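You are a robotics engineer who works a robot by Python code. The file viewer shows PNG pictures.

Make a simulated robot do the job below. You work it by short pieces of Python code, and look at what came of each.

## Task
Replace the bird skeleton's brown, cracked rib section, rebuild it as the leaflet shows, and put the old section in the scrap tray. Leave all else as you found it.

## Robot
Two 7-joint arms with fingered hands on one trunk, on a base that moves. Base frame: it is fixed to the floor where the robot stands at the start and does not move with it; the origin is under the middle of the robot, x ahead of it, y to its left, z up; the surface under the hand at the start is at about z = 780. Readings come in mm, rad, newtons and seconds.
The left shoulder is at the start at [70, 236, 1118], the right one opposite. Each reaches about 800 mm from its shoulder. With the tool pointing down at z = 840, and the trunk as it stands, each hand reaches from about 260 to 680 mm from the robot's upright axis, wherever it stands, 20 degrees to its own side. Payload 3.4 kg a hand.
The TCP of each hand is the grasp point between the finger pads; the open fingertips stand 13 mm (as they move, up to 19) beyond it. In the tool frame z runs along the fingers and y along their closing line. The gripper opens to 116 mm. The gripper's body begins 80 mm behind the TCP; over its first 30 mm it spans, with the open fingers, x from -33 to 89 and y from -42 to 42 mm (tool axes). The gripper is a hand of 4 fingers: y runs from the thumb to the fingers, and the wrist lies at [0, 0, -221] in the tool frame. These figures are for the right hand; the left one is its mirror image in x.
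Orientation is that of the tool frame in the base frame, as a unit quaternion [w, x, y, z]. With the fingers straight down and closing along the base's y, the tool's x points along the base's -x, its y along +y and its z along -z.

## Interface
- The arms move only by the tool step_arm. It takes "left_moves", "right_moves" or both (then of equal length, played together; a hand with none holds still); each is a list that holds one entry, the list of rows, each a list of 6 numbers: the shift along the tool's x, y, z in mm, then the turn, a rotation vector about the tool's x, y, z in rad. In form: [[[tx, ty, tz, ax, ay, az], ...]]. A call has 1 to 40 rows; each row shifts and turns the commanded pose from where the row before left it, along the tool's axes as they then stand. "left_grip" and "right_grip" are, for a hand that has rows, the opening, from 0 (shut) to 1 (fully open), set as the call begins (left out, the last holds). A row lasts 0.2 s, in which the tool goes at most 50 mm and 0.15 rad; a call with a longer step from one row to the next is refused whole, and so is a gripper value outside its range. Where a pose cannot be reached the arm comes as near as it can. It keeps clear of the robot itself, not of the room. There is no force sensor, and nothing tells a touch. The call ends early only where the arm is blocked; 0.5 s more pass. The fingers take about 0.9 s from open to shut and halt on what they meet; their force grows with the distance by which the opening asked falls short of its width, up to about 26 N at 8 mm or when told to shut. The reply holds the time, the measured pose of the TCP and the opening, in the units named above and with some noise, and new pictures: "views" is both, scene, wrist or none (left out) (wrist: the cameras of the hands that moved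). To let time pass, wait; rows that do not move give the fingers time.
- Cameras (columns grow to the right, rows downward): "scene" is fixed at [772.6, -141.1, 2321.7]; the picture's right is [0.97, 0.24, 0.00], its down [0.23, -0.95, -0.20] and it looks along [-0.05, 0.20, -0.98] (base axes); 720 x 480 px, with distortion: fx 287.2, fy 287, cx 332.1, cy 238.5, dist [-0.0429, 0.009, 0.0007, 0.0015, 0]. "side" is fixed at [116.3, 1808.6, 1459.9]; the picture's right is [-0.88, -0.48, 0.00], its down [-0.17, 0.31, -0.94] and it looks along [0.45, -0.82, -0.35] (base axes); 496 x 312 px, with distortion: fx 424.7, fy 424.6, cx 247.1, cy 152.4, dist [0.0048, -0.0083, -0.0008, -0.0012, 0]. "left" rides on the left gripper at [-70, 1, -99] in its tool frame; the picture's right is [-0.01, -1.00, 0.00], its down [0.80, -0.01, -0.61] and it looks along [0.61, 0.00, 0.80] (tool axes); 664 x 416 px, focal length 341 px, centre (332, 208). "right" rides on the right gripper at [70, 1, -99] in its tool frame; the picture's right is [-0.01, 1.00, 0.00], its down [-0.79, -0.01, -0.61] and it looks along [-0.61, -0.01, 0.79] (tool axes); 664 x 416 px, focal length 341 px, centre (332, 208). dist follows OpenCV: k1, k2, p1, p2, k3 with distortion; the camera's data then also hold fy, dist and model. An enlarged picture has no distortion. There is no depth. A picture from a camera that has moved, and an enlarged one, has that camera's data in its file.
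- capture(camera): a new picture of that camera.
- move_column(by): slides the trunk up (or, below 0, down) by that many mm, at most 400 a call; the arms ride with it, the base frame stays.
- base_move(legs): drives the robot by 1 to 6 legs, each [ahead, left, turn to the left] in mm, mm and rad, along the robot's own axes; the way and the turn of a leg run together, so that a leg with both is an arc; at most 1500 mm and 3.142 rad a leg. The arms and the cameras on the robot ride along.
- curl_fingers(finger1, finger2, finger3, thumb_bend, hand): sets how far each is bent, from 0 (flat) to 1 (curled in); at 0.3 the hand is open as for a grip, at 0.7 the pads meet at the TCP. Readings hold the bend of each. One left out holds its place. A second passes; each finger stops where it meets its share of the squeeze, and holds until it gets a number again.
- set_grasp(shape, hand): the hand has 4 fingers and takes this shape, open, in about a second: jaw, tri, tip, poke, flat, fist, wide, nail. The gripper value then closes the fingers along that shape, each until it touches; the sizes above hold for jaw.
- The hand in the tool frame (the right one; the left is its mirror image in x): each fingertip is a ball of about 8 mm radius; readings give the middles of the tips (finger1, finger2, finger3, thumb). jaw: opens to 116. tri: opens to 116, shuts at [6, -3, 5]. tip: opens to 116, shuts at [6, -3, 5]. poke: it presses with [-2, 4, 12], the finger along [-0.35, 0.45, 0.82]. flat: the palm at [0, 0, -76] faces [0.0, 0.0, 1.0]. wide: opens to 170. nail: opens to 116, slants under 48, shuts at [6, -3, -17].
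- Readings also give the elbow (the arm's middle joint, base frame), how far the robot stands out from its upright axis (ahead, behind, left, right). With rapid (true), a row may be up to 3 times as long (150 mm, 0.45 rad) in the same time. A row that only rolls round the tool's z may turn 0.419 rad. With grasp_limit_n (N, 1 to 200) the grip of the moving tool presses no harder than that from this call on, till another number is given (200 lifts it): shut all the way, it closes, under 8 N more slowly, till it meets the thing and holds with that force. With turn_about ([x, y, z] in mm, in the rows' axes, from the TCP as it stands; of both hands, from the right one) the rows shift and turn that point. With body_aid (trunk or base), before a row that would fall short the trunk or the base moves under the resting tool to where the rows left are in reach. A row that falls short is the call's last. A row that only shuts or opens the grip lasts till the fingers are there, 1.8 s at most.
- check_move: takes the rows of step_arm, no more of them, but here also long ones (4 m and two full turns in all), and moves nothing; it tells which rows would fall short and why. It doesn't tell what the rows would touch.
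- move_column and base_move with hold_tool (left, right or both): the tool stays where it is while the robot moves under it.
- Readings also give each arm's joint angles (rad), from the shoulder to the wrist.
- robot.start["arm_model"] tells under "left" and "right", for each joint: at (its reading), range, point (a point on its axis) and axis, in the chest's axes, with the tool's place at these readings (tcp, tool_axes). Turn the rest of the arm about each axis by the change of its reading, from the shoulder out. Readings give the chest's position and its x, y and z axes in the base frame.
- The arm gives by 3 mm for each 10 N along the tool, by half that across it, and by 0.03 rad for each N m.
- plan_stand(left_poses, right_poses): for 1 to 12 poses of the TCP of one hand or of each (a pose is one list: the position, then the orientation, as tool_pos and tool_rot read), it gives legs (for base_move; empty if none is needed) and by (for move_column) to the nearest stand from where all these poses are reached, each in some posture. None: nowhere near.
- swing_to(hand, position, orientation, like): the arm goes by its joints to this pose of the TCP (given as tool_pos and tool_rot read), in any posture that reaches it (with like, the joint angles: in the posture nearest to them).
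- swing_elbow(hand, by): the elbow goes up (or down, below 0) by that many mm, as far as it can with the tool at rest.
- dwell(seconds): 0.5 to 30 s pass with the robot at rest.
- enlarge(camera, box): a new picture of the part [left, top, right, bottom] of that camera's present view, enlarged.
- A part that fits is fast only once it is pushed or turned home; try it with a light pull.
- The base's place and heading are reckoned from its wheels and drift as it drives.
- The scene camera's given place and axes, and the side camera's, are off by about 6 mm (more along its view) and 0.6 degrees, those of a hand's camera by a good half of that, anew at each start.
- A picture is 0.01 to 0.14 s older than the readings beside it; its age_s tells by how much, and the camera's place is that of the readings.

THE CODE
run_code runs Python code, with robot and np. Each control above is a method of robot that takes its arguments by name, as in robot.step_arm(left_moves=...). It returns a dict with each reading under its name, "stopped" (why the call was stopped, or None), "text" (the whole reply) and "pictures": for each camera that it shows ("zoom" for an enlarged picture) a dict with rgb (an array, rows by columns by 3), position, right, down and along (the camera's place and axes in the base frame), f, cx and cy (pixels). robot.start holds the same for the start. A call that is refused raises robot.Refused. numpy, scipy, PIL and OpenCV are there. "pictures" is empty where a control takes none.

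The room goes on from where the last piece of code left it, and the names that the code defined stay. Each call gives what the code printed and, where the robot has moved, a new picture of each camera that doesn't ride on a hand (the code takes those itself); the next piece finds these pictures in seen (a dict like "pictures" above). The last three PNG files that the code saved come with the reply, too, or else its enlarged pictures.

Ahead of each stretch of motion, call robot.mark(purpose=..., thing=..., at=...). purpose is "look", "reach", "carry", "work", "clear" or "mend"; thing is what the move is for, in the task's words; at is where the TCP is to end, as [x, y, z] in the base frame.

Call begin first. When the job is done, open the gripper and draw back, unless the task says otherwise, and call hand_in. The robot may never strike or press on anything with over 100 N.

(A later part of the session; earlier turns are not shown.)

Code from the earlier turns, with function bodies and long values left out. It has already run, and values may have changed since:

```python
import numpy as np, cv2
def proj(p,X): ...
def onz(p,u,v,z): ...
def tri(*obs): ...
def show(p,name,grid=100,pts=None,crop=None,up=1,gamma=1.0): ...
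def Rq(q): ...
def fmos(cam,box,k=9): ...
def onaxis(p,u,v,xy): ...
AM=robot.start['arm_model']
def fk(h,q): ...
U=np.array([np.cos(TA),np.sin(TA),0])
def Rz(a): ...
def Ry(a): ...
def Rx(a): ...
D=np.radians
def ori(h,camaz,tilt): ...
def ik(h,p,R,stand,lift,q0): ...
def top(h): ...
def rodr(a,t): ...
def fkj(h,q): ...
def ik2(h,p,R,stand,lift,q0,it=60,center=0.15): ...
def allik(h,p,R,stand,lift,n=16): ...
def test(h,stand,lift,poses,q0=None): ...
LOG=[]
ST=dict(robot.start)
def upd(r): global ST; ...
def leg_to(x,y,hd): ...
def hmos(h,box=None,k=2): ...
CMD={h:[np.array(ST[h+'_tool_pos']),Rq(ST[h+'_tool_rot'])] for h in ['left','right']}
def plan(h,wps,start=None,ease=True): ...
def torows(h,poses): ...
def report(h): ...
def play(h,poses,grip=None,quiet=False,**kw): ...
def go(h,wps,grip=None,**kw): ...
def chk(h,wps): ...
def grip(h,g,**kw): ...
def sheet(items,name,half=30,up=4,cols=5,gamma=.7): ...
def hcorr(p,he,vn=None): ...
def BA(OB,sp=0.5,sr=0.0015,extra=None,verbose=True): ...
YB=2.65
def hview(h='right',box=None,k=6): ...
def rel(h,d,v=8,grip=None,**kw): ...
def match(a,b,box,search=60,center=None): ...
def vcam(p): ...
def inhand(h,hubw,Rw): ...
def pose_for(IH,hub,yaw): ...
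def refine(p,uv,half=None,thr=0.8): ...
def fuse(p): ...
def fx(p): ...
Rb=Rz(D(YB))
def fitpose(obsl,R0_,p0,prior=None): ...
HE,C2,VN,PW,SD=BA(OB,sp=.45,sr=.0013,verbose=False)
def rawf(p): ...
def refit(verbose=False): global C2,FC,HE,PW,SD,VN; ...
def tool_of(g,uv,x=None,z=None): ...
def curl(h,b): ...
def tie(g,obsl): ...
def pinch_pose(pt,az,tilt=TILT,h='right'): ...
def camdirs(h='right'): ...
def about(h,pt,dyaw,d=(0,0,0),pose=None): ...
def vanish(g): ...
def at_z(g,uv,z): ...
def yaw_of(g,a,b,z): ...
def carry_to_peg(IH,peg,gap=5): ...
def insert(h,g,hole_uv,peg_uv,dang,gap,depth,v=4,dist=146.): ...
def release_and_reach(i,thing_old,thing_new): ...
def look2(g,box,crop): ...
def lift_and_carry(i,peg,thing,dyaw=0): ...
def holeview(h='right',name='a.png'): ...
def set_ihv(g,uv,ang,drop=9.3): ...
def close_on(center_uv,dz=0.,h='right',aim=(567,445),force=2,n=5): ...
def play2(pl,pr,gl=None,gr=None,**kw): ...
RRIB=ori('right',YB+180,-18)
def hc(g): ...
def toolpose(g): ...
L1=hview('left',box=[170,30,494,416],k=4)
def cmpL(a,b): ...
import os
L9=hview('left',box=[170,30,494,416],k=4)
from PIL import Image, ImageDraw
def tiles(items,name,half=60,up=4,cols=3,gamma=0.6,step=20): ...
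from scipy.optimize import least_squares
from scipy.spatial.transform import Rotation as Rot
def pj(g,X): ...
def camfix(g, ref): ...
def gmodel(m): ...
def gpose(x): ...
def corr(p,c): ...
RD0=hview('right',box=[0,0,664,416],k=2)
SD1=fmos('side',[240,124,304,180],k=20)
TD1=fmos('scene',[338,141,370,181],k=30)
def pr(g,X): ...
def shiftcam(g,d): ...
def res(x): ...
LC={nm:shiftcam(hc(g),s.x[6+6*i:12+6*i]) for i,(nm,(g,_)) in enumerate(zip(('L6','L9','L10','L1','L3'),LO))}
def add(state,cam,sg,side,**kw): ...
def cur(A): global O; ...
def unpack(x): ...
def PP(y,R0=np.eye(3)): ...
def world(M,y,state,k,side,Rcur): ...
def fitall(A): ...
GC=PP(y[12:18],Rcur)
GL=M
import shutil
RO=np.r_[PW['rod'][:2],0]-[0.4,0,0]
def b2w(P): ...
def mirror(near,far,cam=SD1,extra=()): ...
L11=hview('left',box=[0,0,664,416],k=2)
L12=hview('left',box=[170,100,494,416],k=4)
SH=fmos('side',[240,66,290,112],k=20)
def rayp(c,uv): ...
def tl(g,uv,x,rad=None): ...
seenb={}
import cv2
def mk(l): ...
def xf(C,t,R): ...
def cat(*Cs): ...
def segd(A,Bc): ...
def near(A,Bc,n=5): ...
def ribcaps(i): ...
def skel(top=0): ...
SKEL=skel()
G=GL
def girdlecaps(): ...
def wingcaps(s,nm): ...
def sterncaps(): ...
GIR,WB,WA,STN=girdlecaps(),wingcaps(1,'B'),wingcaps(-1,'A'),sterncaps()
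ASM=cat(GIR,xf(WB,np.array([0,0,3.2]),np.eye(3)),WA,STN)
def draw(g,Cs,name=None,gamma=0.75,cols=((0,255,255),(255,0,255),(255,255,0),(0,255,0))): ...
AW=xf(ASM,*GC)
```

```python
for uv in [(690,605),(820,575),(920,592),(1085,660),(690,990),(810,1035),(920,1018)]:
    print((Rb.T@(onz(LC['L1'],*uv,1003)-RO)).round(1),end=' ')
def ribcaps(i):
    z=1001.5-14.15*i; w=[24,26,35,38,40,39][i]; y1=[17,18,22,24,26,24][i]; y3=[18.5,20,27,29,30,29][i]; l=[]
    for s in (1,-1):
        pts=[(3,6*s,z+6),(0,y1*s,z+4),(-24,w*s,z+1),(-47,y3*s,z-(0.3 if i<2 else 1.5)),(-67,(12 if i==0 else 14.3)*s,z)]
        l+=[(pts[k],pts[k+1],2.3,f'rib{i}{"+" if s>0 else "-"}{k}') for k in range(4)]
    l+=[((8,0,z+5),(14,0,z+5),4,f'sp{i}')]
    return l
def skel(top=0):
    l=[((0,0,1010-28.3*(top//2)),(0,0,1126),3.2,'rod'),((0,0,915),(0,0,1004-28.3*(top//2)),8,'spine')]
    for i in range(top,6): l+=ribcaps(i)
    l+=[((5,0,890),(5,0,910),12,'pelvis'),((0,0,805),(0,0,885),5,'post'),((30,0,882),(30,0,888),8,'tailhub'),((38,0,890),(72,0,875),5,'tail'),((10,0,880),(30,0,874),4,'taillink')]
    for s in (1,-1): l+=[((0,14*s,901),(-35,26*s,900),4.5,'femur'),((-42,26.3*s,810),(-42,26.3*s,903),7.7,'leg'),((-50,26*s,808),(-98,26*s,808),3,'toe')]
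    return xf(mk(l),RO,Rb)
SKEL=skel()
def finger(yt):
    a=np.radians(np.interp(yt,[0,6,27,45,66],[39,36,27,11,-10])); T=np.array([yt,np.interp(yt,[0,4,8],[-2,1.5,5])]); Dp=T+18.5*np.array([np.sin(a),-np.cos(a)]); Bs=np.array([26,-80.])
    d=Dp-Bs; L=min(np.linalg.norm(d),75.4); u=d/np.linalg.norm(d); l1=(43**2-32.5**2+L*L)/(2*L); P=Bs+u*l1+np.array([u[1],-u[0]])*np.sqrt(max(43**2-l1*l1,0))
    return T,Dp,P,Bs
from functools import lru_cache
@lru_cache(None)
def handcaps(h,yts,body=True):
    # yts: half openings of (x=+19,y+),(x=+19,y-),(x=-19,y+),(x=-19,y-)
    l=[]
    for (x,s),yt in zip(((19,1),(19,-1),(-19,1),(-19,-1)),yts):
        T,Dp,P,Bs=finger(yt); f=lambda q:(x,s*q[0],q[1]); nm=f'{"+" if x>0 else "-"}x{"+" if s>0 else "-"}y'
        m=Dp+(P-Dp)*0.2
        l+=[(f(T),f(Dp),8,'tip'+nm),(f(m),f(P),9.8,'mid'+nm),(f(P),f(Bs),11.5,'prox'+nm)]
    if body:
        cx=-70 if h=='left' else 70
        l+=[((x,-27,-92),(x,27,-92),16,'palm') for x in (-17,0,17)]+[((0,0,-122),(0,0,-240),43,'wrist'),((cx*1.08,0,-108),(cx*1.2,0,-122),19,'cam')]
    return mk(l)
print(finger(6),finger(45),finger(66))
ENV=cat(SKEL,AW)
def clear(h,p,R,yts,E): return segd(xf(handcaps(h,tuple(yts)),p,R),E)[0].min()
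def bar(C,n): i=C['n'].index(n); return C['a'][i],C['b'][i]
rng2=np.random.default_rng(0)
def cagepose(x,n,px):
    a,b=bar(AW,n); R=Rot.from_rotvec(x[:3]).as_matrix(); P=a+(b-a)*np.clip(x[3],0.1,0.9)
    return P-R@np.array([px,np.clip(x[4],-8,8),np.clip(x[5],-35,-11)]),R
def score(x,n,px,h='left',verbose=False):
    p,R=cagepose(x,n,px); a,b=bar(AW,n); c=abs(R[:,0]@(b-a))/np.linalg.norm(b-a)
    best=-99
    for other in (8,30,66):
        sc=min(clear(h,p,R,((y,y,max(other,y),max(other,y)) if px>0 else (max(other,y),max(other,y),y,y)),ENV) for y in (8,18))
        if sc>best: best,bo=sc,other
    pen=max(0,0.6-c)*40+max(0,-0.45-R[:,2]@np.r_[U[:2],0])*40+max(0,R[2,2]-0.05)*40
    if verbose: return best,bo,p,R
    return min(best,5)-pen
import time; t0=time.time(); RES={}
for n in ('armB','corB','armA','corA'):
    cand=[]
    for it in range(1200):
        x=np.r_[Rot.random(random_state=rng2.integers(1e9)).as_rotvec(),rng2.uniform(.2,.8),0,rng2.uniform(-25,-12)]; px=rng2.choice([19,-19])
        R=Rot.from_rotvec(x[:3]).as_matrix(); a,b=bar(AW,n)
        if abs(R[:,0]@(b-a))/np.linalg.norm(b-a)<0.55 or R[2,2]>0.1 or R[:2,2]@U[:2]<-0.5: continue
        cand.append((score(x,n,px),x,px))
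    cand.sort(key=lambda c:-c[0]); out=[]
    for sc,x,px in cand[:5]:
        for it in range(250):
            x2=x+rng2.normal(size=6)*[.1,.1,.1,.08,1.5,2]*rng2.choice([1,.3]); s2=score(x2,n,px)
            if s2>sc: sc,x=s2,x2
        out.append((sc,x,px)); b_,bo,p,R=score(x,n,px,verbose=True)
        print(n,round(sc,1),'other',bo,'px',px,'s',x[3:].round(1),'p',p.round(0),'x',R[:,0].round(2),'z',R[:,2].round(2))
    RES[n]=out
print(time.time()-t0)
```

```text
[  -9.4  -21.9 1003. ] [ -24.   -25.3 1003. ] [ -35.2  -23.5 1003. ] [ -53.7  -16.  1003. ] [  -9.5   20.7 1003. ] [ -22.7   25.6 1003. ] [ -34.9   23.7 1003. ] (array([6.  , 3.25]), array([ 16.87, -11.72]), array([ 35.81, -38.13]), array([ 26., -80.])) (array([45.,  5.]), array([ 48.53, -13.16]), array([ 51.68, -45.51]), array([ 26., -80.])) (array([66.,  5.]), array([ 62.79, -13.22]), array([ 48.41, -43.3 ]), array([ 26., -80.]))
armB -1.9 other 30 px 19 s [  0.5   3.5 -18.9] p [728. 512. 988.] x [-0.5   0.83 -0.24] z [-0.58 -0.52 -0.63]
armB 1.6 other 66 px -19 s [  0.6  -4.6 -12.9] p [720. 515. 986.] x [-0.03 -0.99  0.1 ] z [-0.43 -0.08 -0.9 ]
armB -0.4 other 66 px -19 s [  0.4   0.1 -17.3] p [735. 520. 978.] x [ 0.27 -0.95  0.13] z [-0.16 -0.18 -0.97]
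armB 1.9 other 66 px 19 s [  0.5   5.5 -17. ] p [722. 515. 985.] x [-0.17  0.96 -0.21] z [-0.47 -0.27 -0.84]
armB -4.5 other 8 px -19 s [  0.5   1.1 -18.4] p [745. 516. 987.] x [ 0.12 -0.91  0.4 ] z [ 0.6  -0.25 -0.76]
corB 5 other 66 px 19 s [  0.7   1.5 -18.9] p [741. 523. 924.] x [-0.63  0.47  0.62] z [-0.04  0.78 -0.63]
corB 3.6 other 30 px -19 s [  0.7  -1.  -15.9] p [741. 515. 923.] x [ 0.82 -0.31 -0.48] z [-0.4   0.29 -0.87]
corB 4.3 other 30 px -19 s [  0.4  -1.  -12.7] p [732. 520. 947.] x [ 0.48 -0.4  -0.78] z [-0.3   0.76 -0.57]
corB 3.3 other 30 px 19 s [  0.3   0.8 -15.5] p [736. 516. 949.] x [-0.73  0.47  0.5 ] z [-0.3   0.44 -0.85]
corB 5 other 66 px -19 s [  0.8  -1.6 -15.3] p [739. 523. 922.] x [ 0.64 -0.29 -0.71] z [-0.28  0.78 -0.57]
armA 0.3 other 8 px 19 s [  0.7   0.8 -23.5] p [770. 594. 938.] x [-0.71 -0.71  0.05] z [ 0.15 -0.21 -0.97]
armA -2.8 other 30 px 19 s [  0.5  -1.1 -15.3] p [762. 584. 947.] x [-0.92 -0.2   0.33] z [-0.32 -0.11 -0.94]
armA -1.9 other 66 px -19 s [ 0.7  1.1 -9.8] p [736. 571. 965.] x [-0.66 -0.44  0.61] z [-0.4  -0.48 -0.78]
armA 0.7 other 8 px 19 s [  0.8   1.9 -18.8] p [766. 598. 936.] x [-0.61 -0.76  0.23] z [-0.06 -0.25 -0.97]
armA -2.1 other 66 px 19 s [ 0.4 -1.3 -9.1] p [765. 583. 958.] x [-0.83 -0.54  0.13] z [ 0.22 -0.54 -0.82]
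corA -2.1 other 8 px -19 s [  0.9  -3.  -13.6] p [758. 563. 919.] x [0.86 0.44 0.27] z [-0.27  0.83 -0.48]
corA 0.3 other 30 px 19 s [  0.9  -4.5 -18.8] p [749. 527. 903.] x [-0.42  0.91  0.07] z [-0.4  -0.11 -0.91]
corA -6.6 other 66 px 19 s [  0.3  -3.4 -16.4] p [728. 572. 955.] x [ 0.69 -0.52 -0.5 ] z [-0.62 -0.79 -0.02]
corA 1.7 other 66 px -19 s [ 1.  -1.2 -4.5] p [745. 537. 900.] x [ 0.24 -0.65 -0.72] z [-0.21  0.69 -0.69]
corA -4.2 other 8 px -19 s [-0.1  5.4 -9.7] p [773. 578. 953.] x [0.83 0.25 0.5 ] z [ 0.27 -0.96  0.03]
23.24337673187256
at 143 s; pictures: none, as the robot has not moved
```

```python
def massprop(C):
    pts=[];w=[]
    for a,b,r,n in zip(C['a'],C['b'],C['r'],C['n']):
        L=np.linalg.norm(b-a); vol=np.pi*r*r*L+(4/3*np.pi*r**3 if L<10 else 0)
        if n.startswith('peg'): vol*=1.0
        if n.startswith(('keel','plate')): vol*=3.0
        for f in (0.1,0.3,0.5,0.7,0.9): pts.append(a+(b-a)*f); w.append(vol/5)
    pts=np.array(pts);w=np.array(w)*1.15e-6; m=w.sum(); c=w@pts/m; d=pts-c
    return m,c,np.eye(3)*(w@(d*d).sum(1))-(d.T*w)@d+np.eye(3)*m*10
for nm,C in (('gir',GIR),('wing',WB),('st',STN),('asm',ASM)): m,c,I=massprop(C); print(nm,round(m*1000,1),c.round(1))
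def skew(v): return np.array([[0,-v[2],v[1]],[v[2],0,-v[0]],[-v[1],v[0],0]])
def sub(C,idx): return dict(a=C['a'][idx],b=C['b'][idx],r=C['r'][idx],n=[C['n'][i] for i in idx])
def simulate(BODY,pose,static,handf,T,dt=0.003,muf=0.9,mus=0.25,com=None,log=0.2,vel=None):
    m,c,I=massprop(BODY)
    if com is not None: c=np.array(com,float)
    R=pose[1].copy(); x=pose[0]+R@c; v=np.zeros(6); Ii=np.linalg.inv(I); out=[]; acc={}; nl=int(round(log/dt)); warm={}
    H=handf(0)
    for k in range(int(T/dt)+1):
        t=k*dt; H2=handf(t+dt); W=xf(BODY,x-R@c,R)
        if k%10==0:
            E=cat(H,static) if static is not None else H; d=segd(W,E)[0]; bi=np.where(d.min(1)<14)[0]; ei=np.where(d.min(0)<14)[0]; nh=len(H['r'])
        Mi=np.zeros((6,6)); Mi[:3,:3]=np.eye(3)/m; Mi[3:,3:]=R@Ii@R.T
        v[2]-=9810*dt; v*=1-0.6*dt
        if len(bi):
            Ea=np.vstack([H['a'],static['a']]) if static is not None else H['a']; Eb=np.vstack([H['b'],static['b']]) if static is not None else H['b']
            d,c1,c2=segd(dict(a=W['a'][bi],b=W['b'][bi],r=W['r'][bi]),dict(a=Ea[ei],b=Eb[ei],r=E['r'][ei]))
            I_,J_=np.where(d<1.2); Js=[];tg=[];mu=[];ks=[]
            for i,j in zip(I_,J_):
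                n=c1[i,j]-c2[i,j]; n/=np.linalg.norm(n)+1e-12; P=c1[i,j]-n*W['r'][bi[i]]; e=ei[j]
                t1=np.cross(n,[0.3,0.5,0.81]); t1/=np.linalg.norm(t1); F=np.array([n,t1,np.cross(n,t1)])
                ve=np.zeros(3)
                if e<nh:
                    ab=H['b'][e]-H['a'][e]; f=(c2[i,j]-H['a'][e])@ab/(ab@ab+1e-9); ve=((H2['a'][e]-H['a'][e])*(1-f)+(H2['b'][e]-H['b'][e])*f)/dt
                Js.append(np.c_[F,-F@skew(P-x)]); g_=F@ve; g_[0]+=(-d[i,j]/dt if d[i,j]>0 else min(-0.08*d[i,j]/dt,30)); tg.append(g_); mu.append(muf if e<nh else mus); ks.append((bi[i],e))
            if Js:
                J=np.vstack(Js); A=J@Mi@J.T; dg=np.diag(A).copy(); A=A+np.diag(dg*0.01); b=J@v-np.concatenate(tg); n_=len(Js)
                lam=np.concatenate([warm.get(q,np.zeros(3)) for q in ks])
                for it in range(8):
                    for q in range(n_):
                        i=3*q; lam[i]=max(0,lam[i]-(A[i]@lam+b[i])/A[i,i])
                        l=lam[i+1:i+3]-(A[i+1:i+3]@lam+b[i+1:i+3])/max(dg[i+1],dg[i+2]); nn=(l[0]*l[0]+l[1]*l[1])**.5
                        lam[i+1:i+3]=l if nn<=mu[q]*lam[i] else l*(mu[q]*lam[i]/nn)
                v+=Mi@(J.T@lam); warm={q:lam[3*i:3*i+3]*0.95 for i,q in enumerate(ks)}
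                for i,q in enumerate(ks):
                    kk=(BODY['n'][q[0]],E['n'][q[1]]); acc[kk]=acc.get(kk,0)+lam[3*i]/1000/log
        x=x+v[:3]*dt; R=Rot.from_rotvec(v[3:]*dt).as_matrix()@R; H=H2
        if k%nl==0: out.append((round(t,2),x-R@c,R.copy(),{k_:round(f,2) for k_,f in acc.items() if f>0.02})); acc={}
        if x[2]<700: break
    return out
def showsim(out,every=1):
    for t,p,R,f in out[::every]: print(t,p.round(0),'up(g)',R[2].round(2),'yawZ',round(np.degrees(np.arctan2(R[1,2],R[0,2]))),' '.join(f'{a}/{b}:{v}' for (a,b),v in f.items()))
far=xf(handcaps('right',(8,8,8,8)),np.array([0,0,2000.]),np.eye(3))
t0=time.time(); o=simulate(ASM,GC,SKEL,lambda t:far,1.0); showsim(o); print(time.time()-t0)
```

```text
gir 21.6 [-21.1  -0.  -18.1]
wing 12.8 [ -4.1  64.9 -38.8]
st 15.4 [-89.9  -0.  -47.1]
asm 62.7 [-31.1  -0.  -33. ]
0.0 [749. 560. 989.] up(g) [0.82 0.47 0.33] yawZ -12 
0.2 [747. 557. 985.] up(g) [0.82 0.53 0.2 ] yawZ -16 hookB/rib0-1:0.61 armA/sp2:0.04 hookA/rib1+1:0.03 corA/sp5:0.02
0.4 [747. 557. 985.] up(g) [0.82 0.53 0.2 ] yawZ -16 hookB/rib0-1:0.45 corA/sp5:0.03 hookA/rib2+0:0.15 plate/leg:0.09
0.6 [747. 557. 985.] up(g) [0.82 0.53 0.2 ] yawZ -16 hookB/rib0-1:0.49 corA/sp5:0.04 hookA/rib2+0:0.1 plate/leg:0.06
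0.8 [747. 557. 985.] up(g) [0.82 0.53 0.2 ] yawZ -16 hookB/rib0-1:0.51 corA/sp5:0.04 hookA/rib2+0:0.09 plate/leg:0.06
0.7262058258056641
at 143 s; pictures: none, as the robot has not moved
```

```python
def yts(px,y,other): return (y,y,other,other) if px>0 else (other,other,y,y)
def score2(x,n,px,h='left',verbose=False,maxtilt=-0.35,others=(40,66),yo=24):
    p,R=cagepose(x,n,px); a,b=bar(AW,n); c=abs(R[:,0]@(b-a))/np.linalg.norm(b-a); best=-99
    for other in others:
        sc=min([clear(h,p,R,yts(px,y,other),ENV) for y in (7,15,yo)]+[clear(h,p-R[:,2]*d,R,yts(px,yo,other),ENV) for d in (12,25,40)])
        if sc>best: best,bo=sc,other
    pen=max(0,0.6-c)*40+max(0,maxtilt-R[:2,2]@U[:2])*20
    if verbose: return best,bo,p,R
    return min(best,5)-pen
t0=time.time(); RES2=[]
starts=[(x,px) for sc,x,px in RES['armB']]
for x,px in list(starts):
    R=Rot.from_rotvec(x[:3]).as_matrix()@np.diag([-1,-1,1.]); x2=x.copy(); x2[:3]=Rot.from_matrix(R).as_rotvec(); x2[4]*=-1; starts.append((x2,-px))
for x,px in starts:
    sc=score2(x,'armB',px)
    for it in range(500):
        x2=x+rng2.normal(size=6)*[.1,.1,.1,.08,1.5,2]*rng2.choice([1,.3,.1]); s2=score2(x2,'armB',px)
        if s2>sc: sc,x=s2,x2
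    RES2.append((sc,x,px)); b_,bo,p,R=score2(x,'armB',px,verbose=True)
    print(round(sc,1),'other',bo,'px',px,'s',x[3:].round(1),'p',p.round(0),'x',R[:,0].round(2),'z',R[:,2].round(2),near(xf(handcaps('left',yts(px,7,bo)),p,R),ENV,4))
print(time.time()-t0)
```

```text
-2.4 other 40 px 19 s [  0.4   4.6 -17.8] p [729. 515. 987.] x [-0.47  0.85 -0.26] z [-0.47 -0.49 -0.74] [('mid+x-y', 'scapB', -2.3), ('mid+x+y', 'hub', -1.5), ('tip+x-y', 'scapB', -1.0), ('tip+x+y', 'corB', 0.5)]
1.2 other 66 px -19 s [  0.6  -4.2 -13.4] p [721. 514. 986.] x [-0.02 -0.99  0.15] z [-0.38 -0.13 -0.91] [('tip-x-y', 'armB', 1.2), ('mid-x+y', 'scapB', 1.2), ('tip-x-y', 'corB', 1.3), ('tip-x+y', 'scapB', 2.4)]
-1.1 other 66 px -19 s [  0.4   1.3 -19. ] p [735. 520. 977.] x [ 0.27 -0.95  0.15] z [-0.17 -0.2  -0.96] [('mid-x+y', 'scapB', -1.0), ('wrist', 'rod', -0.7), ('mid-x-y', 'hub', 1.6), ('prox-x+y', 'humB', 1.8)]
1.1 other 66 px 19 s [  0.5   5.  -14.5] p [723. 515. 986.] x [-0.11  0.97 -0.23] z [-0.39 -0.25 -0.89] [('tip+x+y', 'armB', 1.1), ('mid+x-y', 'scapB', 1.2), ('tip+x+y', 'corB', 1.8), ('mid+x-y', 'rib0-1', 1.9)]
-6.3 other 66 px -19 s [  0.6  -0.7 -15.8] p [737. 510. 988.] x [-0.03 -0.93  0.37] z [ 0.55 -0.32 -0.77] [('mid+x+y', 'handB', -6.3), ('tip-x+y', 'corB', -3.7), ('prox+x+y', 'ulnaB', -2.7), ('mid+x+y', 'ulnaB', -2.5)]
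0.6 other 66 px -19 s [  0.5  -2.3 -20.5] p [724. 514. 981.] x [ 0.19 -0.95  0.25] z [-0.42 -0.3  -0.85] [('mid-x+y', 'scapB', 0.7), ('tip-x-y', 'corB', 0.8), ('mid-x+y', 'rib0-1', 2.4), ('tip-x+y', 'rib2-1', 3.0)]
1.2 other 66 px 19 s [  0.5   4.4 -13.8] p [721. 514. 986.] x [-0.02  0.98 -0.17] z [-0.39 -0.17 -0.91] [('mid+x-y', 'scapB', 1.2), ('tip+x+y', 'armB', 1.2), ('tip+x+y', 'corB', 1.4), ('mid+x-y', 'rib0-1', 2.4)]
-1.2 other 66 px 19 s [  0.4  -0.2 -16.4] p [734. 519. 980.] x [-0.23  0.96 -0.16] z [-0.18 -0.21 -0.96] [('mid+x-y', 'scapB', -1.1), ('wrist', 'rod', -0.8), ('mid+x+y', 'hub', 2.5), ('tip+x-y', 'scapB', 2.6)]
1.1 other 66 px -19 s [  0.5  -4.8 -15.3] p [722. 515. 986.] x [ 0.11 -0.97  0.22] z [-0.41 -0.25 -0.88] [('mid-x+y', 'scapB', 1.1), ('tip-x-y', 'armB', 1.7), ('tip-x-y', 'corB', 1.8), ('mid-x+y', 'rib0-1', 1.9)]
-5.6 other 66 px 19 s [  0.6  -2.4 -15.3] p [738. 510. 989.] x [ 0.02  0.94 -0.33] z [ 0.46 -0.3  -0.83] [('mid-x-y', 'handB', -5.6), ('tip+x-y', 'corB', -3.2), ('tip-x-y', 'handB', -3.2), ('palm', 'rod', -2.9)]
36.99319577217102
at 143 s; pictures: none, as the robot has not moved
```

```python
from scipy.spatial.transform import Slerp
def traj(h,keys):
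    # keys: (t,p,R,yts)
    ts=np.array([k[0] for k in keys]); P=np.array([k[1] for k in keys]); sl=Slerp(ts,Rot.from_matrix([k[2] for k in keys])); Y=np.array([k[3] for k in keys],float)
    def pose(t):
        t=min(max(t,ts[0]),ts[-1]); return np.array([np.interp(t,ts,P[:,i]) for i in range(3)]),sl(t).as_matrix()
    def f(t):
        p,R=pose(t); y=tuple(round(float(np.interp(t,ts,Y[:,i])),1) for i in range(4)); return xf(handcaps(h,y),p,R)
    f.pose=pose; return f
b_,bo,pA,RA=score2(RES2[1][1],'armB',-19,verbose=True)
def rotabout(p,R,c,rv): Q=Rot.from_rotvec(rv).as_matrix(); return c+Q@(p-c),Q@R
def pathA(wps,p=pA,R=RA,px=-19):
    c=p+R@[px,0,-8]; k=[(0,p,R,yts(px,24,66)),(0.3,p,R,yts(px,24,66)),(0.9,p,R,yts(px,6,66))]; t=0.9
    for d,yaw,dt in wps:
        t+=dt; q,Q=rotabout(p,R,c,[0,0,np.radians(yaw)]); k.append((t,q+np.array(d,float),Q,yts(px,6,66)))
    return traj('left',k),t
def handclear(f,T,E=None):
    E=SKEL if E is None else E
    return min((near(f(t),E,1)[0][::-1] for t in np.arange(0,T,0.1)))
for wps in ([((6,0,10),0,.5),((40,-4,22),0,1.2),((85,5,45),0,1.2),((110,10,90),0,.8)],
            [((6,0,10),0,.5),((35,0,20),0,1.2),((60,30,35),0,1.2),((100,45,90),0,1.0)]):
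    f,T=pathA(wps); o=simulate(ASM,GC,SKEL,f,T+1.0,log=0.3); showsim(o); print(handclear(f,T)); print()
```

```text
0.0 [749. 560. 989.] up(g) [0.82 0.47 0.33] yawZ -12 
0.3 [747. 557. 985.] up(g) [0.82 0.53 0.2 ] yawZ -16 hookB/rib0-1:0.54 hookA/rib2+0:0.07 plate/leg:0.05 armA/sp2:0.02 corA/sp5:0.03
0.6 [747. 557. 985.] up(g) [0.82 0.53 0.2 ] yawZ -16 hookB/rib0-1:0.49 corA/sp5:0.04 hookA/rib2+0:0.1 plate/leg:0.07
0.9 [747. 558. 985.] up(g) [0.82 0.54 0.19] yawZ -15 hookB/rib0-1:0.49 corA/sp5:0.03 hookA/rib2+0:0.07 plate/leg:0.05 scapB/mid-x+y:0.16 armB/tip-x-y:0.15
1.2 [749. 558. 989.] up(g) [0.76 0.61 0.22] yawZ -9 armB/tip-x-y:2.38 scapB/mid-x+y:1.77 hookA/rib1+1:0.5 hookA/rib2+0:0.26
1.5 [755. 559. 995.] up(g) [0.74 0.61 0.29] yawZ -5 armB/tip-x-y:1.6 scapB/mid-x+y:1.94 hookA/rib1+1:1.82 fingA/leg:0.95
1.8 [764. 558. 998.] up(g) [0.71 0.62 0.33] yawZ -5 armB/tip-x-y:3.38 scapB/mid-x+y:3.22 hookA/rib1+1:1.97 fingA/leg:0.97
2.1 [ 772.  557. 1001.] up(g) [0.69 0.63 0.35] yawZ -4 armB/tip-x-y:2.49 scapB/mid-x+y:2.0 hookA/rib1+0:0.67 hookA/rib1+1:0.56 fingA/leg:0.03 fingA/femur:0.48
2.4 [ 781.  557. 1004.] up(g) [0.68 0.64 0.35] yawZ -3 armB/tip-x-y:1.27 scapB/mid-x+y:0.84 hookA/rib1+0:0.05 fingA/femur:0.02
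2.7 [ 789.  557. 1007.] up(g) [0.66 0.66 0.35] yawZ 0 armB/tip-x-y:0.62 scapB/mid-x+y:0.3
3.0 [ 800.  560. 1012.] up(g) [0.65 0.68 0.35] yawZ 2 armB/tip-x-y:0.52 scapB/mid-x+y:0.24
3.3 [ 812.  562. 1019.] up(g) [0.67 0.65 0.36] yawZ -1 armB/tip-x-y:0.53 scapB/mid-x+y:0.24
3.6 [ 823.  564. 1024.] up(g) [0.65 0.67 0.36] yawZ 1 armB/tip-x-y:0.53 scapB/mid-x+y:0.23
3.9 [ 834.  566. 1034.] up(g) [0.65 0.66 0.36] yawZ 0 armB/tip-x-y:0.53 scapB/mid-x+y:0.23
4.2 [ 844.  568. 1051.] up(g) [0.66 0.66 0.37] yawZ -1 armB/tip-x-y:0.54 scapB/mid-x+y:0.23
4.5 [ 852.  570. 1067.] up(g) [0.64 0.68 0.37] yawZ 2 armB/tip-x-y:0.53 scapB/mid-x+y:0.22
4.8 [ 856.  571. 1074.] up(g) [0.65 0.65 0.39] yawZ -1 armB/tip-x-y:0.53 scapB/mid-x+y:0.22
5.1 [ 856.  571. 1073.] up(g) [0.63 0.67 0.39] yawZ 1 armB/tip-x-y:0.54 scapB/mid-x+y:0.21
5.4 [ 856.  571. 1073.] up(g) [0.63 0.67 0.39] yawZ 1 armB/tip-x-y:0.52 scapB/mid-x+y:0.2
(1.4, 'rib0-1', 'mid-x+y')

0.0 [749. 560. 989.] up(g) [0.82 0.47 0.33] yawZ -12 
0.3 [747. 557. 985.] up(g) [0.82 0.53 0.2 ] yawZ -16 hookB/rib0-1:0.54 hookA/rib2+0:0.07 plate/leg:0.05 armA/sp2:0.02 corA/sp5:0.03
0.6 [747. 557. 985.] up(g) [0.82 0.53 0.2 ] yawZ -16 hookB/rib0-1:0.49 corA/sp5:0.04 hookA/rib2+0:0.1 plate/leg:0.07
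0.9 [747. 558. 985.] up(g) [0.82 0.54 0.19] yawZ -15 hookB/rib0-1:0.49 corA/sp5:0.03 hookA/rib2+0:0.07 plate/leg:0.05 scapB/mid-x+y:0.16 armB/tip-x-y:0.15
1.2 [749. 558. 989.] up(g) [0.76 0.61 0.22] yawZ -9 armB/tip-x-y:2.38 scapB/mid-x+y:1.77 hookA/rib1+1:0.5 hookA/rib2+0:0.26
1.5 [754. 560. 995.] up(g) [0.74 0.61 0.29] yawZ -5 armB/tip-x-y:1.5 scapB/mid-x+y:1.84 hookA/rib1+1:1.72 fingA/leg:0.9
1.8 [762. 560. 997.] up(g) [0.72 0.62 0.32] yawZ -4 armB/tip-x-y:3.01 scapB/mid-x+y:2.95 hookA/rib1+1:1.88 fingA/leg:0.94
2.1 [ 769.  560. 1000.] up(g) [0.7  0.63 0.34] yawZ -3 armB/tip-x-y:2.09 scapB/mid-x+y:1.64 hookA/rib1+1:0.56 fingA/leg:0.1 fingA/femur:0.14
2.4 [ 776.  560. 1002.] up(g) [0.68 0.64 0.35] yawZ -2 armB/tip-x-y:1.33 scapB/mid-x+y:0.91 hookA/rib1+0:0.04 hookA/rib1+1:0.23 fingA/femur:0.1
2.7 [ 783.  563. 1004.] up(g) [0.66 0.66 0.35] yawZ 0 armB/tip-x-y:0.65 scapB/mid-x+y:0.33
3.0 [ 787.  572. 1007.] up(g) [0.64 0.68 0.36] yawZ 7 armB/tip-x-y:0.82 scapB/mid-x+y:0.29 fingA/femur:0.09 hookB/rod:0.94 ulnaB/tip+x+y:0.31
3.3 [ 794.  580. 1012.] up(g) [0.65 0.66 0.37] yawZ 4 armB/tip-x-y:0.76 scapB/mid-x+y:0.26 hookB/rod:0.2 ulnaB/tip+x+y:0.12
3.6 [ 802.  586. 1016.] up(g) [0.63 0.65 0.42] yawZ 2 armB/tip-x-y:0.57 scapB/mid-x+y:0.21
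3.9 [ 810.  593. 1023.] up(g) [0.59 0.67 0.44] yawZ 3 armB/tip-x-y:0.54 scapB/mid-x+y:0.17
4.2 [ 821.  598. 1039.] up(g) [0.58 0.68 0.44] yawZ 5 armB/tip-x-y:0.42 scapB/tip-x+y:0.11 scapB/mid-x+y:0.04
4.5 [ 833.  603. 1056.] up(g) [0.58 0.68 0.44] yawZ 5 armB/tip-x-y:0.4 scapB/tip-x+y:0.14
4.8 [ 846.  607. 1073.] up(g) [0.6  0.66 0.44] yawZ 4 armB/tip-x-y:0.42 scapB/tip-x+y:0.14
5.1 [ 845.  607. 1072.] up(g) [0.57 0.69 0.45] yawZ 7 armB/tip-x-y:0.41 scapB/tip-x+y:0.14
5.4 [ 846.  607. 1072.] up(g) [0.59 0.67 0.45] yawZ 5 armB/tip-x-y:0.41 scapB/tip-x+y:0.13
5.7 [ 845.  607. 1072.] up(g) [0.58 0.68 0.45] yawZ 6 armB/tip-x-y:0.42 scapB/tip-x+y:0.13
(1.4, 'rib0-1', 'mid-x+y')
at 143 s; pictures: none, as the robot has not moved
```

```python
def worst(o):
    w={}
    for t,p,R,f in o:
        for (a,b),v in f.items():
            if b in SKEL['n']: w[a+'/'+b]=max(w.get(a+'/'+b,0),v)
    return sorted(w.items(),key=lambda kv:-kv[1])[:3]
paths={'flat':[((4,0,2),0,.4),((40,-6,8),0,1.2),((75,-8,18),0,1.0),((100,-8,60),0,.8)],
       'mid':[((4,0,4),0,.4),((40,-8,14),0,1.2),((75,-10,26),0,1.0),((100,-10,70),0,.8)],
       'flat+':[((4,0,2),0,.4),((25,0,6),0,.8),((75,-4,20),0,1.4),((100,-4,60),0,.8)]}
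for nm,wps in paths.items():
    for trial in range(3):
        dp=rng2.normal(size=3)*1.2*(trial>0)
        f,T=pathA(wps,p=pA+dp); o=simulate(ASM,GC,SKEL,f,T+0.4,mus=0.35,log=0.15)
        print(nm,dp.round(1),worst(o),'end',o[-1][1].round(0),o[-1][2][2].round(2),'minup',round(min(x[2][2,2] for x in o),2))
oend=o[-1]; pe,Re=f.pose(99)
# long-term hang for several hand attitudes
c=pe+Re@[-19,0,-8]
for nm,Rt in (('as is',Re),('vert',ori('left',90,0)),('tilt away 20',Ry(-D(20))@ori('left',90,0)),('x down 20',Rx(D(20))@ori('left',90,0)),('x up 20',Rx(-D(20))@ori('left',90,0))):
    g=traj('left',[(0,pe,Re,yts(-19,6,66)),(1.2,c-Rt@[-19,0,-8],Rt,yts(-19,6,66))])
    for mu in (0.9,0.08):
        o2=simulate(ASM,oend[1:3],None,g,3.0,muf=mu,log=0.5); t,p,R,fc=o2[-1]
        print(nm,mu,'x',Rt[:,0].round(2),'z',Rt[:,2].round(2),'up',R[2].round(2),'cage in girdle',(R.T@(c-p)).round(0),list(fc))
```

```text
flat [-0.  0. -0.] [('hookB/rib0-0', np.float64(9.69)), ('hookA/rib1+0', np.float64(6.03)), ('fingA/leg', np.float64(0.7))] end [ 839.  556. 1037.] [0.66 0.72 0.23] minup 0.12
flat [-0.7 -2.   1. ] [('hookA/rib1+0', np.float64(9.49)), ('fingA/leg', np.float64(4.0)), ('hookB/rib0-0', np.float64(1.34))] end [ 838.  556. 1037.] [0.64 0.73 0.25] minup 0.13
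flat [-0. -1.  0.] [('hookA/rib1+0', np.float64(14.04)), ('hookB/rib0-0', np.float64(9.44)), ('hookB/rib0-1', np.float64(5.8))] end [ 838.  557. 1036.] [0.63 0.72 0.28] minup 0.12
mid [ 0. -0.  0.] [('hookB/rib0-1', np.float64(0.62)), ('hookA/rib1+0', np.float64(0.55)), ('hookA/rib1+1', np.float64(0.33))] end [ 844.  550. 1052.] [0.7  0.67 0.27] minup 0.19
mid [-0.6 -0.5  1.4] [('hookA/rib1+0', np.float64(4.35)), ('fingA/leg', np.float64(1.98)), ('hookA/rib1+1', np.float64(0.77))] end [ 841.  552. 1050.] [0.63 0.72 0.29] minup 0.2
mid [-1.5  2.4  0.9] [('hookA/rib1+0', np.float64(5.16)), ('hookA/rib1+1', np.float64(3.31)), ('fingA/leg', np.float64(2.72))] end [ 843.  553. 1054.] [0.7  0.66 0.29] minup 0.2
flat+ [ 0. -0. -0.] [('hookB/rib0-0', np.float64(10.54)), ('hookA/rib1+1', np.float64(3.67)), ('hookA/rib1+0', np.float64(3.34))] end [ 839.  560. 1037.] [0.65 0.72 0.23] minup 0.14
flat+ [-1.2  1.4  0.5] [('hookA/rib1+1', np.float64(0.98)), ('hookB/rib0-1', np.float64(0.62)), ('hookA/rib2+0', np.float64(0.45))] end [ 843.  557. 1043.] [0.72 0.65 0.24] minup 0.2
flat+ [-0.1 -3.   1.7] [('hookA/rib1+0', np.float64(11.99)), ('hookB/rib0-0', np.float64(10.19)), ('fingA/leg', np.float64(4.61))] end [ 839.  559. 1038.] [0.65 0.72 0.26] minup 0.2
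as is 0.9 x [-0.02 -0.99  0.15] z [-0.38 -0.13 -0.91] up [0.61 0.73 0.3 ] cage in girdle [ -9.  33. -16.] [('armB', 'tip-x-y'), ('scapB', 'tip-x+y'), ('humB', 'mid-x+y')]
as is 0.08 x [-0.02 -0.99  0.15] z [-0.38 -0.13 -0.91] up [0.54 0.72 0.43] cage in girdle [ -9.  34. -17.] [('armB', 'tip-x-y'), ('corB', 'tip-x-y'), ('scapB', 'tip-x+y'), ('humB', 'mid-x+y'), ('ulnaB', 'tip+x+y')]
vert 0.9 x [-0.76 -0.04 -0.65] z [ 0.65  0.03 -0.76] up [ 0.85 -0.04  0.53] cage in girdle [ -9.  29. -16.] [('armB', 'tip-x-y'), ('scapB', 'mid-x+y'), ('humB', 'mid-x+y'), ('ulnaB', 'tip+x+y')]
vert 0.08 x [-0.76 -0.04 -0.65] z [ 0.65  0.03 -0.76] up [ 0.86 -0.03  0.51] cage in girdle [ -9.  28. -16.] [('armB', 'tip-x-y'), ('scapB', 'mid-x+y'), ('humB', 'mid-x+y'), ('ulnaB', 'tip+x+y')]
tilt away 20 0.9 x [-0.49 -0.04 -0.87] z [ 0.87  0.03 -0.49] up [ 0.82 -0.35  0.46] cage in girdle [ -8.  29. -17.] [('armB', 'tip-x-y'), ('humB', 'mid-x+y'), ('ulnaB', 'tip+x+y')]
tilt away 20 0.08 x [-0.49 -0.04 -0.87] z [ 0.87  0.03 -0.49] up [ 0.82 -0.24  0.52] cage in girdle [ -5.  20. -24.] [('armB', 'tip-x-y'), ('armB', 'mid-x-y'), ('scapB', 'mid-x+y'), ('humB', 'prox-x+y'), ('ulnaB', 'tip+x+y')]
x down 20 0.9 x [-0.76  0.19 -0.62] z [ 0.65  0.29 -0.7 ] up [0.99 0.03 0.16] cage in girdle [ -9.  31. -15.] [('armB', 'tip-x-y'), ('humB', 'mid-x+y'), ('ulnaB', 'tip+x+y')]
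x down 20 0.08 x [-0.76  0.19 -0.62] z [ 0.65  0.29 -0.7 ] up [0.83 0.16 0.53] cage in girdle [ -6.  28. -20.] [('armB', 'tip-x-y'), ('scapB', 'mid-x+y'), ('humB', 'mid-x+y'), ('ulnaB', 'tip+x+y'), ('shub', 'tip+x-y')]
x up 20 0.9 x [-0.76 -0.26 -0.6 ] z [ 0.65 -0.23 -0.72] up [ 0.66 -0.15  0.74] cage in girdle [ -9.  29. -15.] [('armB', 'tip-x-y'), ('scapB', 'mid-x+y'), ('humB', 'mid-x+y'), ('ulnaB', 'tip+x+y')]
x up 20 0.08 x [-0.76 -0.26 -0.6 ] z [ 0.65 -0.23 -0.72] up [ 0.67 -0.15  0.72] cage in girdle [ -9.  30. -14.] [('armB', 'tip-x-y'), ('scapB', 'mid-x+y'), ('humB', 'mid-x+y'), ('ulnaB', 'tip+x+y'), ('ulnaB', 'mid+x+y')]
at 143 s; pictures: none, as the robot has not moved
```

```python
import types
mine=['R0','B','err','p0','p1','R1','Rc','s','x','t','res','M','y','G','O','PP','add','cur','near','bar','clear','sub','finger','draw','cat','mk','xf','far','f','T','o','c','g','RA','RO','tl','pr','pj','traj','worst','score','keys','world','unpack','raw','LM0','CEN','ENV','AW','WA','WB','GM','GL','GS','LC','LO','SH','RES','rv','ps','a','b','R','p','m','I','Bt','tp','tR','x0','u','v','k','n','r','h','i','w','mirror','skew','world','tiles','paths','Re','pe','Rt','mu','px','sc','bo','yts']
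def names(co):
    s=set(co.co_names)
    for c_ in co.co_consts:
        if hasattr(c_,'co_code'): s|=names(c_)
    return s
for n_,f_ in list(globals().items()):
    if isinstance(f_,types.FunctionType) and f_.__code__.co_filename.startswith('code') and int(f_.__code__.co_filename[4:])<82:
        bad=names(f_.__code__)&set(mine)-{'T','x','r_'}
        if bad: print(n_,f_.__code__.co_filename,bad)
def ori(h,camaz,tilt):
    if h=='right': return Rz(D(camaz+180))@np.diag([-1.,1,-1])@Ry(-D(tilt))
    return Rz(D(camaz))@np.diag([-1.,1,-1])@Ry(D(tilt))
print(ori('right',YB+180,-18).round(2),RRIB.round(2),ori('left',YB-90,40.7).round(2),L9['cR'].round(2))
```

```text
ori code11 {'R0'}
fkj code12 {'PP'}
[[-0.95 -0.05 -0.31]
 [-0.04  1.   -0.01]
 [ 0.31  0.   -0.95]] [[-0.95 -0.05  0.31]
 [-0.04  1.    0.01]
 [-0.31  0.   -0.95]] [[-0.04  1.   -0.03]
 [ 0.76  0.05  0.65]
 [ 0.65  0.   -0.76]] [[-0.04  1.    0.03]
 [ 0.76  0.05 -0.65]
 [-0.65  0.   -0.76]]
at 143 s; pictures: none, as the robot has not moved
```

```python
def ori(h,camaz,tilt):
    if h=='right': return Rz(D(camaz+180))@np.diag([-1.,1,-1])@Ry(D(tilt))
    return Rz(D(camaz))@np.diag([-1.,1,-1])@Ry(-D(tilt))
print(np.abs(ori('right',YB+180,-18)-RRIB).max(),np.abs(ori('left',YB-90,40.7)-L9['cR']).max())
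import dis, io
buf=io.StringIO(); dis.dis(fkj,file=buf); L=buf.getvalue().split('\n')
i=[k for k,l in enumerate(L) if 'PP' in l]; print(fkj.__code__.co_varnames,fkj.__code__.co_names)
print('\n'.join(' '.join(l.split()[-3:]) for l in L[:i[-1]+14] if l.strip()))
```

```text
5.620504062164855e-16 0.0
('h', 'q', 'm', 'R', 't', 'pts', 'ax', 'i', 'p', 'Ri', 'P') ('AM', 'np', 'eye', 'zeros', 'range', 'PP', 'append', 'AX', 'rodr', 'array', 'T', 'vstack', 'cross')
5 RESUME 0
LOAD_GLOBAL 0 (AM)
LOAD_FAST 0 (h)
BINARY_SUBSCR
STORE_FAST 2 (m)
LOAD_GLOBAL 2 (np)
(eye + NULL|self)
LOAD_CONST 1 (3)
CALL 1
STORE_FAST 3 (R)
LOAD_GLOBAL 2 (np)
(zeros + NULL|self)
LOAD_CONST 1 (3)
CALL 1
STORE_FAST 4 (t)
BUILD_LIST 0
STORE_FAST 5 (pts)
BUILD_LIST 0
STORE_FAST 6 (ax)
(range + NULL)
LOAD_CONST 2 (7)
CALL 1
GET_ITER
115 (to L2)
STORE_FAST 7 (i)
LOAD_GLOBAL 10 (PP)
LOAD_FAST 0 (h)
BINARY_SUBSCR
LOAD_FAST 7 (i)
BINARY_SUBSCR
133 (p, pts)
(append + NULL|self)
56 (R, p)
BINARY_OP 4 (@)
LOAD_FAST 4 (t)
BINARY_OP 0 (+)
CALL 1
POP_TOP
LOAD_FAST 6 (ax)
at 143 s; pictures: none, as the robot has not moved
```

```python
PP={h:np.array(AM[h]['point'],float) for h in ('left','right')}
stand0=ST['robot x, y, heading']
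print(ik2('left',*CMD['left'],stand0,100,np.array(ST['left_joint angles'])),ST['left_joint angles'])
print(np.array(AM['left']['range']).T)
print(allik('left',pA,RA,stand0,100))
# make the skeleton model touch where the real one does
SK2=dict(SKEL); SK2['r']=SKEL['r'].copy(); print(near(AW,SKEL,10))
def freepath(pose,E,goal,steps=70,margin=3.0,BODY=ASM):
    t,R=pose; out=[(t,R)]; cm=np.array([-4,0,-20.])
    for k in range(steps):
        def cost(x):
            Q=Rot.from_rotvec(x[3:]/45).as_matrix(); c=t+R@cm; W=xf(BODY,c+Q@(t-c)+x[:3],Q@R); d=segd(W,E)[0].ravel()
            return np.r_[(x[:3]-goal(k))*0.5,x[3:]*0.8,np.maximum(0,margin-d[idx])*2.0]
        idx=np.where(segd(xf(BODY,t,R),E)[0].ravel()<margin+4)[0]
        x=least_squares(cost,np.zeros(6),max_nfev=12).x; Q=Rot.from_rotvec(x[3:]/45).as_matrix(); c=t+R@cm; t,R=c+Q@(t-c)+x[:3],Q@R; out.append((t,R))
    return out
cg=GC[1].T@(pA+RA@[-19,0,-8]-GC[0]); print('cage in girdle',cg)
for gv in ([1.3,0,0.5],[1.1,0,0.9],[1.3,-0.3,0.4]):
    fp=freepath(GC,SKEL,lambda k:np.array(gv),steps=48)
    print(gv)
    for t,R in fp[1::6]: print((t+R@cg-GC[0]-GC[1]@cg).round(1),np.degrees(Rot.from_matrix(R@GC[1].T).as_rotvec()).round(1),near(xf(ASM,t,R),SKEL,3))
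```

```text
(array([-0.92,  2.43,  1.02,  1.74, -0.47,  0.8 , -2.29]), np.float64(8.348472301828743e-14), np.float64(0.13262478990199078), array([ 583.07,  986.36, 1343.8 ])) [-0.932, 2.409, 1.066, 1.768, -0.525, 0.815, -2.239]
[[-1.15 -0.4  -2.57  0.03 -2.86 -2.01 -3.  ]
 [ 2.97  2.57  2.57  2.51  2.86  2.01  3.  ]]
[(array([ 1.52,  0.02, -1.6 ,  0.86, -1.18,  1.6 ,  0.99]), np.float64(0.40745217021499136), array([ 629.39,  790.98, 1205.43])), (array([ 1.42,  0.02, -1.38,  0.86,  1.74, -1.69, -2.12]), np.float64(0.31635111895365586), array([ 626.81,  789.6 , 1183.28]))]
[('hookB', 'rib0-1', -1.0), ('plate', 'leg', -0.9), ('hookA', 'rib2+1', 1.1), ('hookA', 'rib2+0', 1.1), ('hub', 'sp2', 1.7), ('armA', 'sp2', 1.7), ('hookA', 'rib1+1', 1.8), ('hub', 'sp1', 2.3), ('hookA', 'rib1+2', 2.8), ('hub', 'spine', 3.0)]
cage in girdle [ -9.13  30.38 -17.29]
[1.3, 0, 0.5]
[4.8 1.  5.7] [-3.8  0.5 -2.4] [('hookA', 'rib1+1', 2.4), ('hub', 'sp1', 2.5), ('hookB', 'rib0-1', 2.5)]
[12.6  1.3  9.3] [-4.5  0.4 -2.5] [('hookB', 'spine', 3.0), ('hookA', 'rib1+1', 3.0), ('plate', 'leg', 3.0)]
[18.1  1.1 14.5] [-4.6  0.4 -2.4] [('hookB', 'spine', 3.0), ('hookB', 'rod', 3.1), ('hookA', 'rib1+1', 3.2)]
[24.5 -1.8 17.2] [-3.9 -0.  -1.2] [('hookB', 'rod', 3.0), ('hookB', 'spine', 3.4), ('hookA', 'rib1+0', 4.0)]
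[31.6 -4.3 19.9] [-3.4 -0.3 -0.1] [('hookB', 'rod', 3.0), ('hookB', 'spine', 5.3), ('hookB', 'rib0-0', 6.1)]
[39.4 -4.4 22.9] [-3.3 -0.3 -0. ] [('hookB', 'rod', 5.2), ('hookB', 'rib0-0', 8.6), ('hookB', 'spine', 9.0)]
[47.2 -4.4 25.9] [-3.3 -0.3 -0. ] [('hookB', 'rod', 11.2), ('hookB', 'sp0', 12.6), ('hookB', 'rib0-0', 14.7)]
[55.  -4.4 28.9] [-3.3 -0.3 -0. ] [('hookB', 'sp0', 16.8), ('hookB', 'rod', 18.2), ('hookA', 'sp0', 21.6)]
[1.1, 0, 0.9]
[4.7 0.9 5.7] [-3.8  0.4 -2.4] [('hookA', 'rib1+1', 2.4), ('hub', 'sp1', 2.5), ('hookB', 'rib0-1', 2.6)]
[11.8  1.9 10.7] [-5.   0.1 -2.8] [('hookA', 'rib1+1', 3.0), ('plate', 'leg', 3.0), ('hookB', 'spine', 3.6)]
[18.1  1.2 16.1] [-4.9  0.  -2.5] [('hookB', 'rod', 3.0), ('hookA', 'rib1+1', 3.5), ('hookA', 'rib1+0', 3.5)]
[23.5 -1.4 21.1] [-4.3 -0.4 -1.5] [('hookB', 'rod', 3.0), ('hookA', 'rib1+0', 5.7), ('hookA', 'rib1+1', 5.7)]
[29.2 -3.9 26.3] [-3.9 -0.7 -0.4] [('hookB', 'rod', 3.0), ('hookA', 'rib0+0', 5.9), ('hookA', 'rib0+1', 5.9)]
[35.8 -4.5 31.6] [-3.7 -0.8 -0.1] [('hookB', 'rod', 3.5), ('fingA', 'rib5+1', 11.7), ('hookA', 'rib0+0', 12.0)]
[42.4 -4.5 37. ] [-3.7 -0.8 -0.1] [('hookB', 'rod', 7.2), ('plate', 'rib5-2', 12.3), ('plate', 'rib5-1', 12.3)]
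[49.  -4.5 42.4] [-3.7 -0.8 -0.1] [('plate', 'rib5-1', 12.5), ('hookB', 'rod', 12.7), ('keel3', 'rib5-1', 13.6)]
[1.3, -0.3, 0.4]
[4.8 1.  5.7] [-3.8  0.4 -2.4] [('hookA', 'rib1+1', 2.4), ('hub', 'sp1', 2.5), ('hookB', 'rib0-1', 2.5)]
[12.1  0.8  9.2] [-4.7  0.3 -3.2] [('hookB', 'rib0-0', 3.0), ('hookA', 'rib1+1', 3.0), ('hookB', 'spine', 3.1)]
[16.1  0.7 13.9] [-5.  -0.1 -3.7] [('hookB', 'spine', 3.0), ('hookA', 'rib1+1', 3.0), ('plate', 'leg', 3.0)]
[22.8 -2.5 17. ] [-4.5 -0.1 -3.1] [('hookB', 'rod', 3.0), ('hookB', 'spine', 3.0), ('hookA', 'rib1+1', 3.8)]
[30.1 -5.8 19.3] [-4.2 -0.3 -2.4] [('hookB', 'rod', 3.0), ('hookB', 'spine', 4.3), ('hookB', 'rib0-0', 5.1)]
[37.9 -7.6 21.7] [-4.2 -0.3 -2.4] [('hookB', 'rod', 6.6), ('hookB', 'rib0-0', 7.3), ('hookB', 'spine', 8.4)]
[45.7 -9.4 24.1] [-4.2 -0.3 -2.4] [('hookB', 'sp0', 12.7), ('hookB', 'rod', 13.1), ('hookB', 'rib0-0', 13.6)]
[ 53.5 -11.2  26.5] [-4.2 -0.3 -2.4] [('hookB', 'sp0', 17.1), ('hookA', 'sp0', 18.9), ('fingA', 'rib5+0', 20.2)]
at 143 s; pictures: none, as the robot has not moved
```

```python
for nm,dr in (('rib0-1',-1.0),('sp2',1.6),('sp1',1.0)): SK2['r'][SK2['n'].index(nm)]+=dr
for i,nm in enumerate(SK2['n']):
    if nm=='leg': SK2['r'][i]=6.8
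    if nm in('rib2+0','rib2+1'): SK2['r'][i]=3.3
o=simulate(ASM,GC,SK2,lambda t:far,1.0,mus=0.5,log=0.5); showsim(o)
paths={'p1':[((5,1,7),0,.5),((12,1.5,12),0,.5),((18,1,16),0,.4),((24,-2,20),0,.4),((31,-4.5,25),0,.4),((55,-5,42),0,.8),((70,-5,80),0,.6)],
       'p2':[((6,2,5),0,.5),((14,3,10),0,.5),((20,2,16),0,.4),((25,-1,22),0,.4),((32,-4,28),0,.4),((55,-5,46),0,.8),((70,-5,80),0,.6)],
       'p3':[((5,2,7),-3,.5),((12,3,12),-6,.5),((18,2,17),-6,.4),((24,-2,22),-3,.4),((31,-5,27),0,.4),((55,-5,46),0,.8),((70,-5,80),0,.6)]}
DPS=[np.zeros(3)]+[rng2.normal(size=3)*1.0 for _ in range(3)]
for nm,wps in paths.items():
    for dp in DPS:
        f,T=pathA(wps,p=pA+dp); o=simulate(ASM,GC,SK2,f,T+0.2,mus=0.4,muf=0.7,log=0.15)
        print(nm,dp.round(1),[(k,float(v)) for k,v in worst(o)],'end',o[-1][2][2].round(2),'minup',round(min(x[2][2,2] for x in o),2))
f,T=pathA(paths['p1']); o=simulate(ASM,GC,SK2,f,T+0.2,mus=0.4,muf=0.7,log=0.3); showsim(o)
```

```text
0.0 [749. 560. 989.] up(g) [0.82 0.47 0.33] yawZ -12 
0.5 [749. 560. 989.] up(g) [0.82 0.48 0.32] yawZ -12 hookB/rib0-1:0.5 armA/sp2:0.13 hookA/rib2+0:0.05 hookA/rib2+1:0.03 plate/leg:0.05
p1 [0. 0. 0.] [('hookB/rib0-1', 0.5), ('hub/sp1', 0.26), ('hookA/rib2+0', 0.17)] end [0.6  0.68 0.42] minup 0.32
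p1 [ 0.4 -0.5 -0.4] [('hookB/rib0-1', 0.5), ('armA/sp2', 0.14), ('hookA/rib2+0', 0.09)] end [0.61 0.68 0.41] minup 0.31
p1 [ 1.8  0.8 -1.9] [('hookA/rib1+1', 12.94), ('fingA/leg', 6.52), ('hookB/rib0-1', 0.5)] end [0.6  0.7  0.39] minup 0.25
p1 [-0.5  1.1  0.3] [('hookA/rib1+1', 2.6), ('fingA/leg', 1.33), ('hub/sp1', 0.69)] end [0.59 0.68 0.44] minup 0.3
p2 [0. 0. 0.] [('hookA/rib1+1', 1.32), ('hub/sp1', 0.78), ('fingA/leg', 0.65)] end [0.61 0.68 0.4 ] minup 0.27
p2 [ 0.4 -0.5 -0.4] [('hookB/rib0-1', 0.5), ('hub/sp2', 0.4), ('hub/sp1', 0.4)] end [0.6  0.69 0.4 ] minup 0.28
p2 [ 1.8  0.8 -1.9] [('hookA/rib1+1', 1.39), ('fingA/leg', 0.64), ('hookB/rib0-1', 0.5)] end [0.64 0.67 0.37] minup 0.24
p2 [-0.5  1.1  0.3] [('hookA/rib1+1', 2.29), ('fingA/leg', 1.1), ('hub/sp1', 0.92)] end [0.61 0.67 0.42] minup 0.26
p3 [0. 0. 0.] [('hub/sp1', 4.31), ('hookA/rib1+1', 3.47), ('hookA/rib2+0', 3.12)] end [0.59 0.7  0.4 ] minup 0.24
p3 [ 0.4 -0.5 -0.4] [('hub/sp1', 0.51), ('hookB/rib0-1', 0.5), ('hookA/rib1+0', 0.4)] end [0.6  0.7  0.38] minup 0.25
p3 [ 1.8  0.8 -1.9] [('hookB/rib0-1', 0.5), ('hookA/rib1+1', 0.19), ('armA/sp2', 0.14)] end [0.66 0.66 0.36] minup 0.25
p3 [-0.5  1.1  0.3] [('hub/sp1', 8.95), ('hookA/rib1+1', 7.42), ('hookA/rib2+0', 6.38)] end [0.59 0.7  0.4 ] minup 0.22
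0.0 [749. 560. 989.] up(g) [0.82 0.47 0.33] yawZ -12 
0.3 [749. 560. 989.] up(g) [0.82 0.48 0.32] yawZ -12 hookB/rib0-1:0.49 armA/sp2:0.13 hookA/rib2+0:0.07 hookA/rib2+1:0.04 plate/leg:0.06
0.6 [749. 560. 989.] up(g) [0.82 0.48 0.32] yawZ -12 hookB/rib0-1:0.5 armA/sp2:0.12 hookA/rib2+0:0.05 hookA/rib2+1:0.03 plate/leg:0.05
0.9 [749. 560. 989.] up(g) [0.82 0.48 0.32] yawZ -12 hookB/rib0-1:0.49 armA/sp2:0.13 hookA/rib2+0:0.05 hookA/rib2+1:0.03 plate/leg:0.05
1.2 [751. 561. 991.] up(g) [0.78 0.53 0.33] yawZ -9 armB/tip-x-y:0.52 scapB/mid-x+y:0.23 hookA/rib2+0:0.06 hookA/rib2+1:0.05
1.5 [753. 562. 993.] up(g) [0.75 0.58 0.32] yawZ -5 hub/sp1:0.25 armB/tip-x-y:0.57 scapB/mid-x+y:0.15 hookA/rib2+0:0.15 hookA/rib2+1:0.03
1.8 [756. 562. 995.] up(g) [0.71 0.62 0.33] yawZ -3 armB/tip-x-y:0.56 scapB/mid-x+y:0.27 hookA/rib2+0:0.03
2.1 [761. 562. 997.] up(g) [0.68 0.64 0.36] yawZ -3 armB/tip-x-y:0.64 scapB/mid-x+y:0.31
2.4 [ 766.  560. 1000.] up(g) [0.67 0.64 0.38] yawZ -4 armB/tip-x-y:0.64 scapB/mid-x+y:0.3
2.7 [ 772.  558. 1003.] up(g) [0.66 0.64 0.39] yawZ -4 armB/tip-x-y:0.62 scapB/mid-x+y:0.28
3.0 [ 777.  556. 1007.] up(g) [0.65 0.64 0.4 ] yawZ -4 armB/tip-x-y:0.56 scapB/tip-x+y:0.06 scapB/mid-x+y:0.19
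3.3 [ 784.  555. 1012.] up(g) [0.63 0.66 0.41] yawZ -2 armB/tip-x-y:0.51 scapB/tip-x+y:0.08 scapB/mid-x+y:0.13
3.6 [ 793.  555. 1018.] up(g) [0.61 0.68 0.41] yawZ -1 armB/tip-x-y:0.53 scapB/tip-x+y:0.04 scapB/mid-x+y:0.18
3.9 [ 801.  555. 1024.] up(g) [0.6  0.68 0.41] yawZ 0 armB/tip-x-y:0.47 scapB/tip-x+y:0.11 scapB/mid-x+y:0.09
4.2 [ 809.  556. 1043.] up(g) [0.6  0.69 0.41] yawZ 1 armB/tip-x-y:0.41 scapB/tip-x+y:0.19
4.5 [ 816.  556. 1062.] up(g) [0.6  0.68 0.41] yawZ 1 armB/tip-x-y:0.39 scapB/tip-x+y:0.19
at 143 s; pictures: none, as the robot has not moved
```

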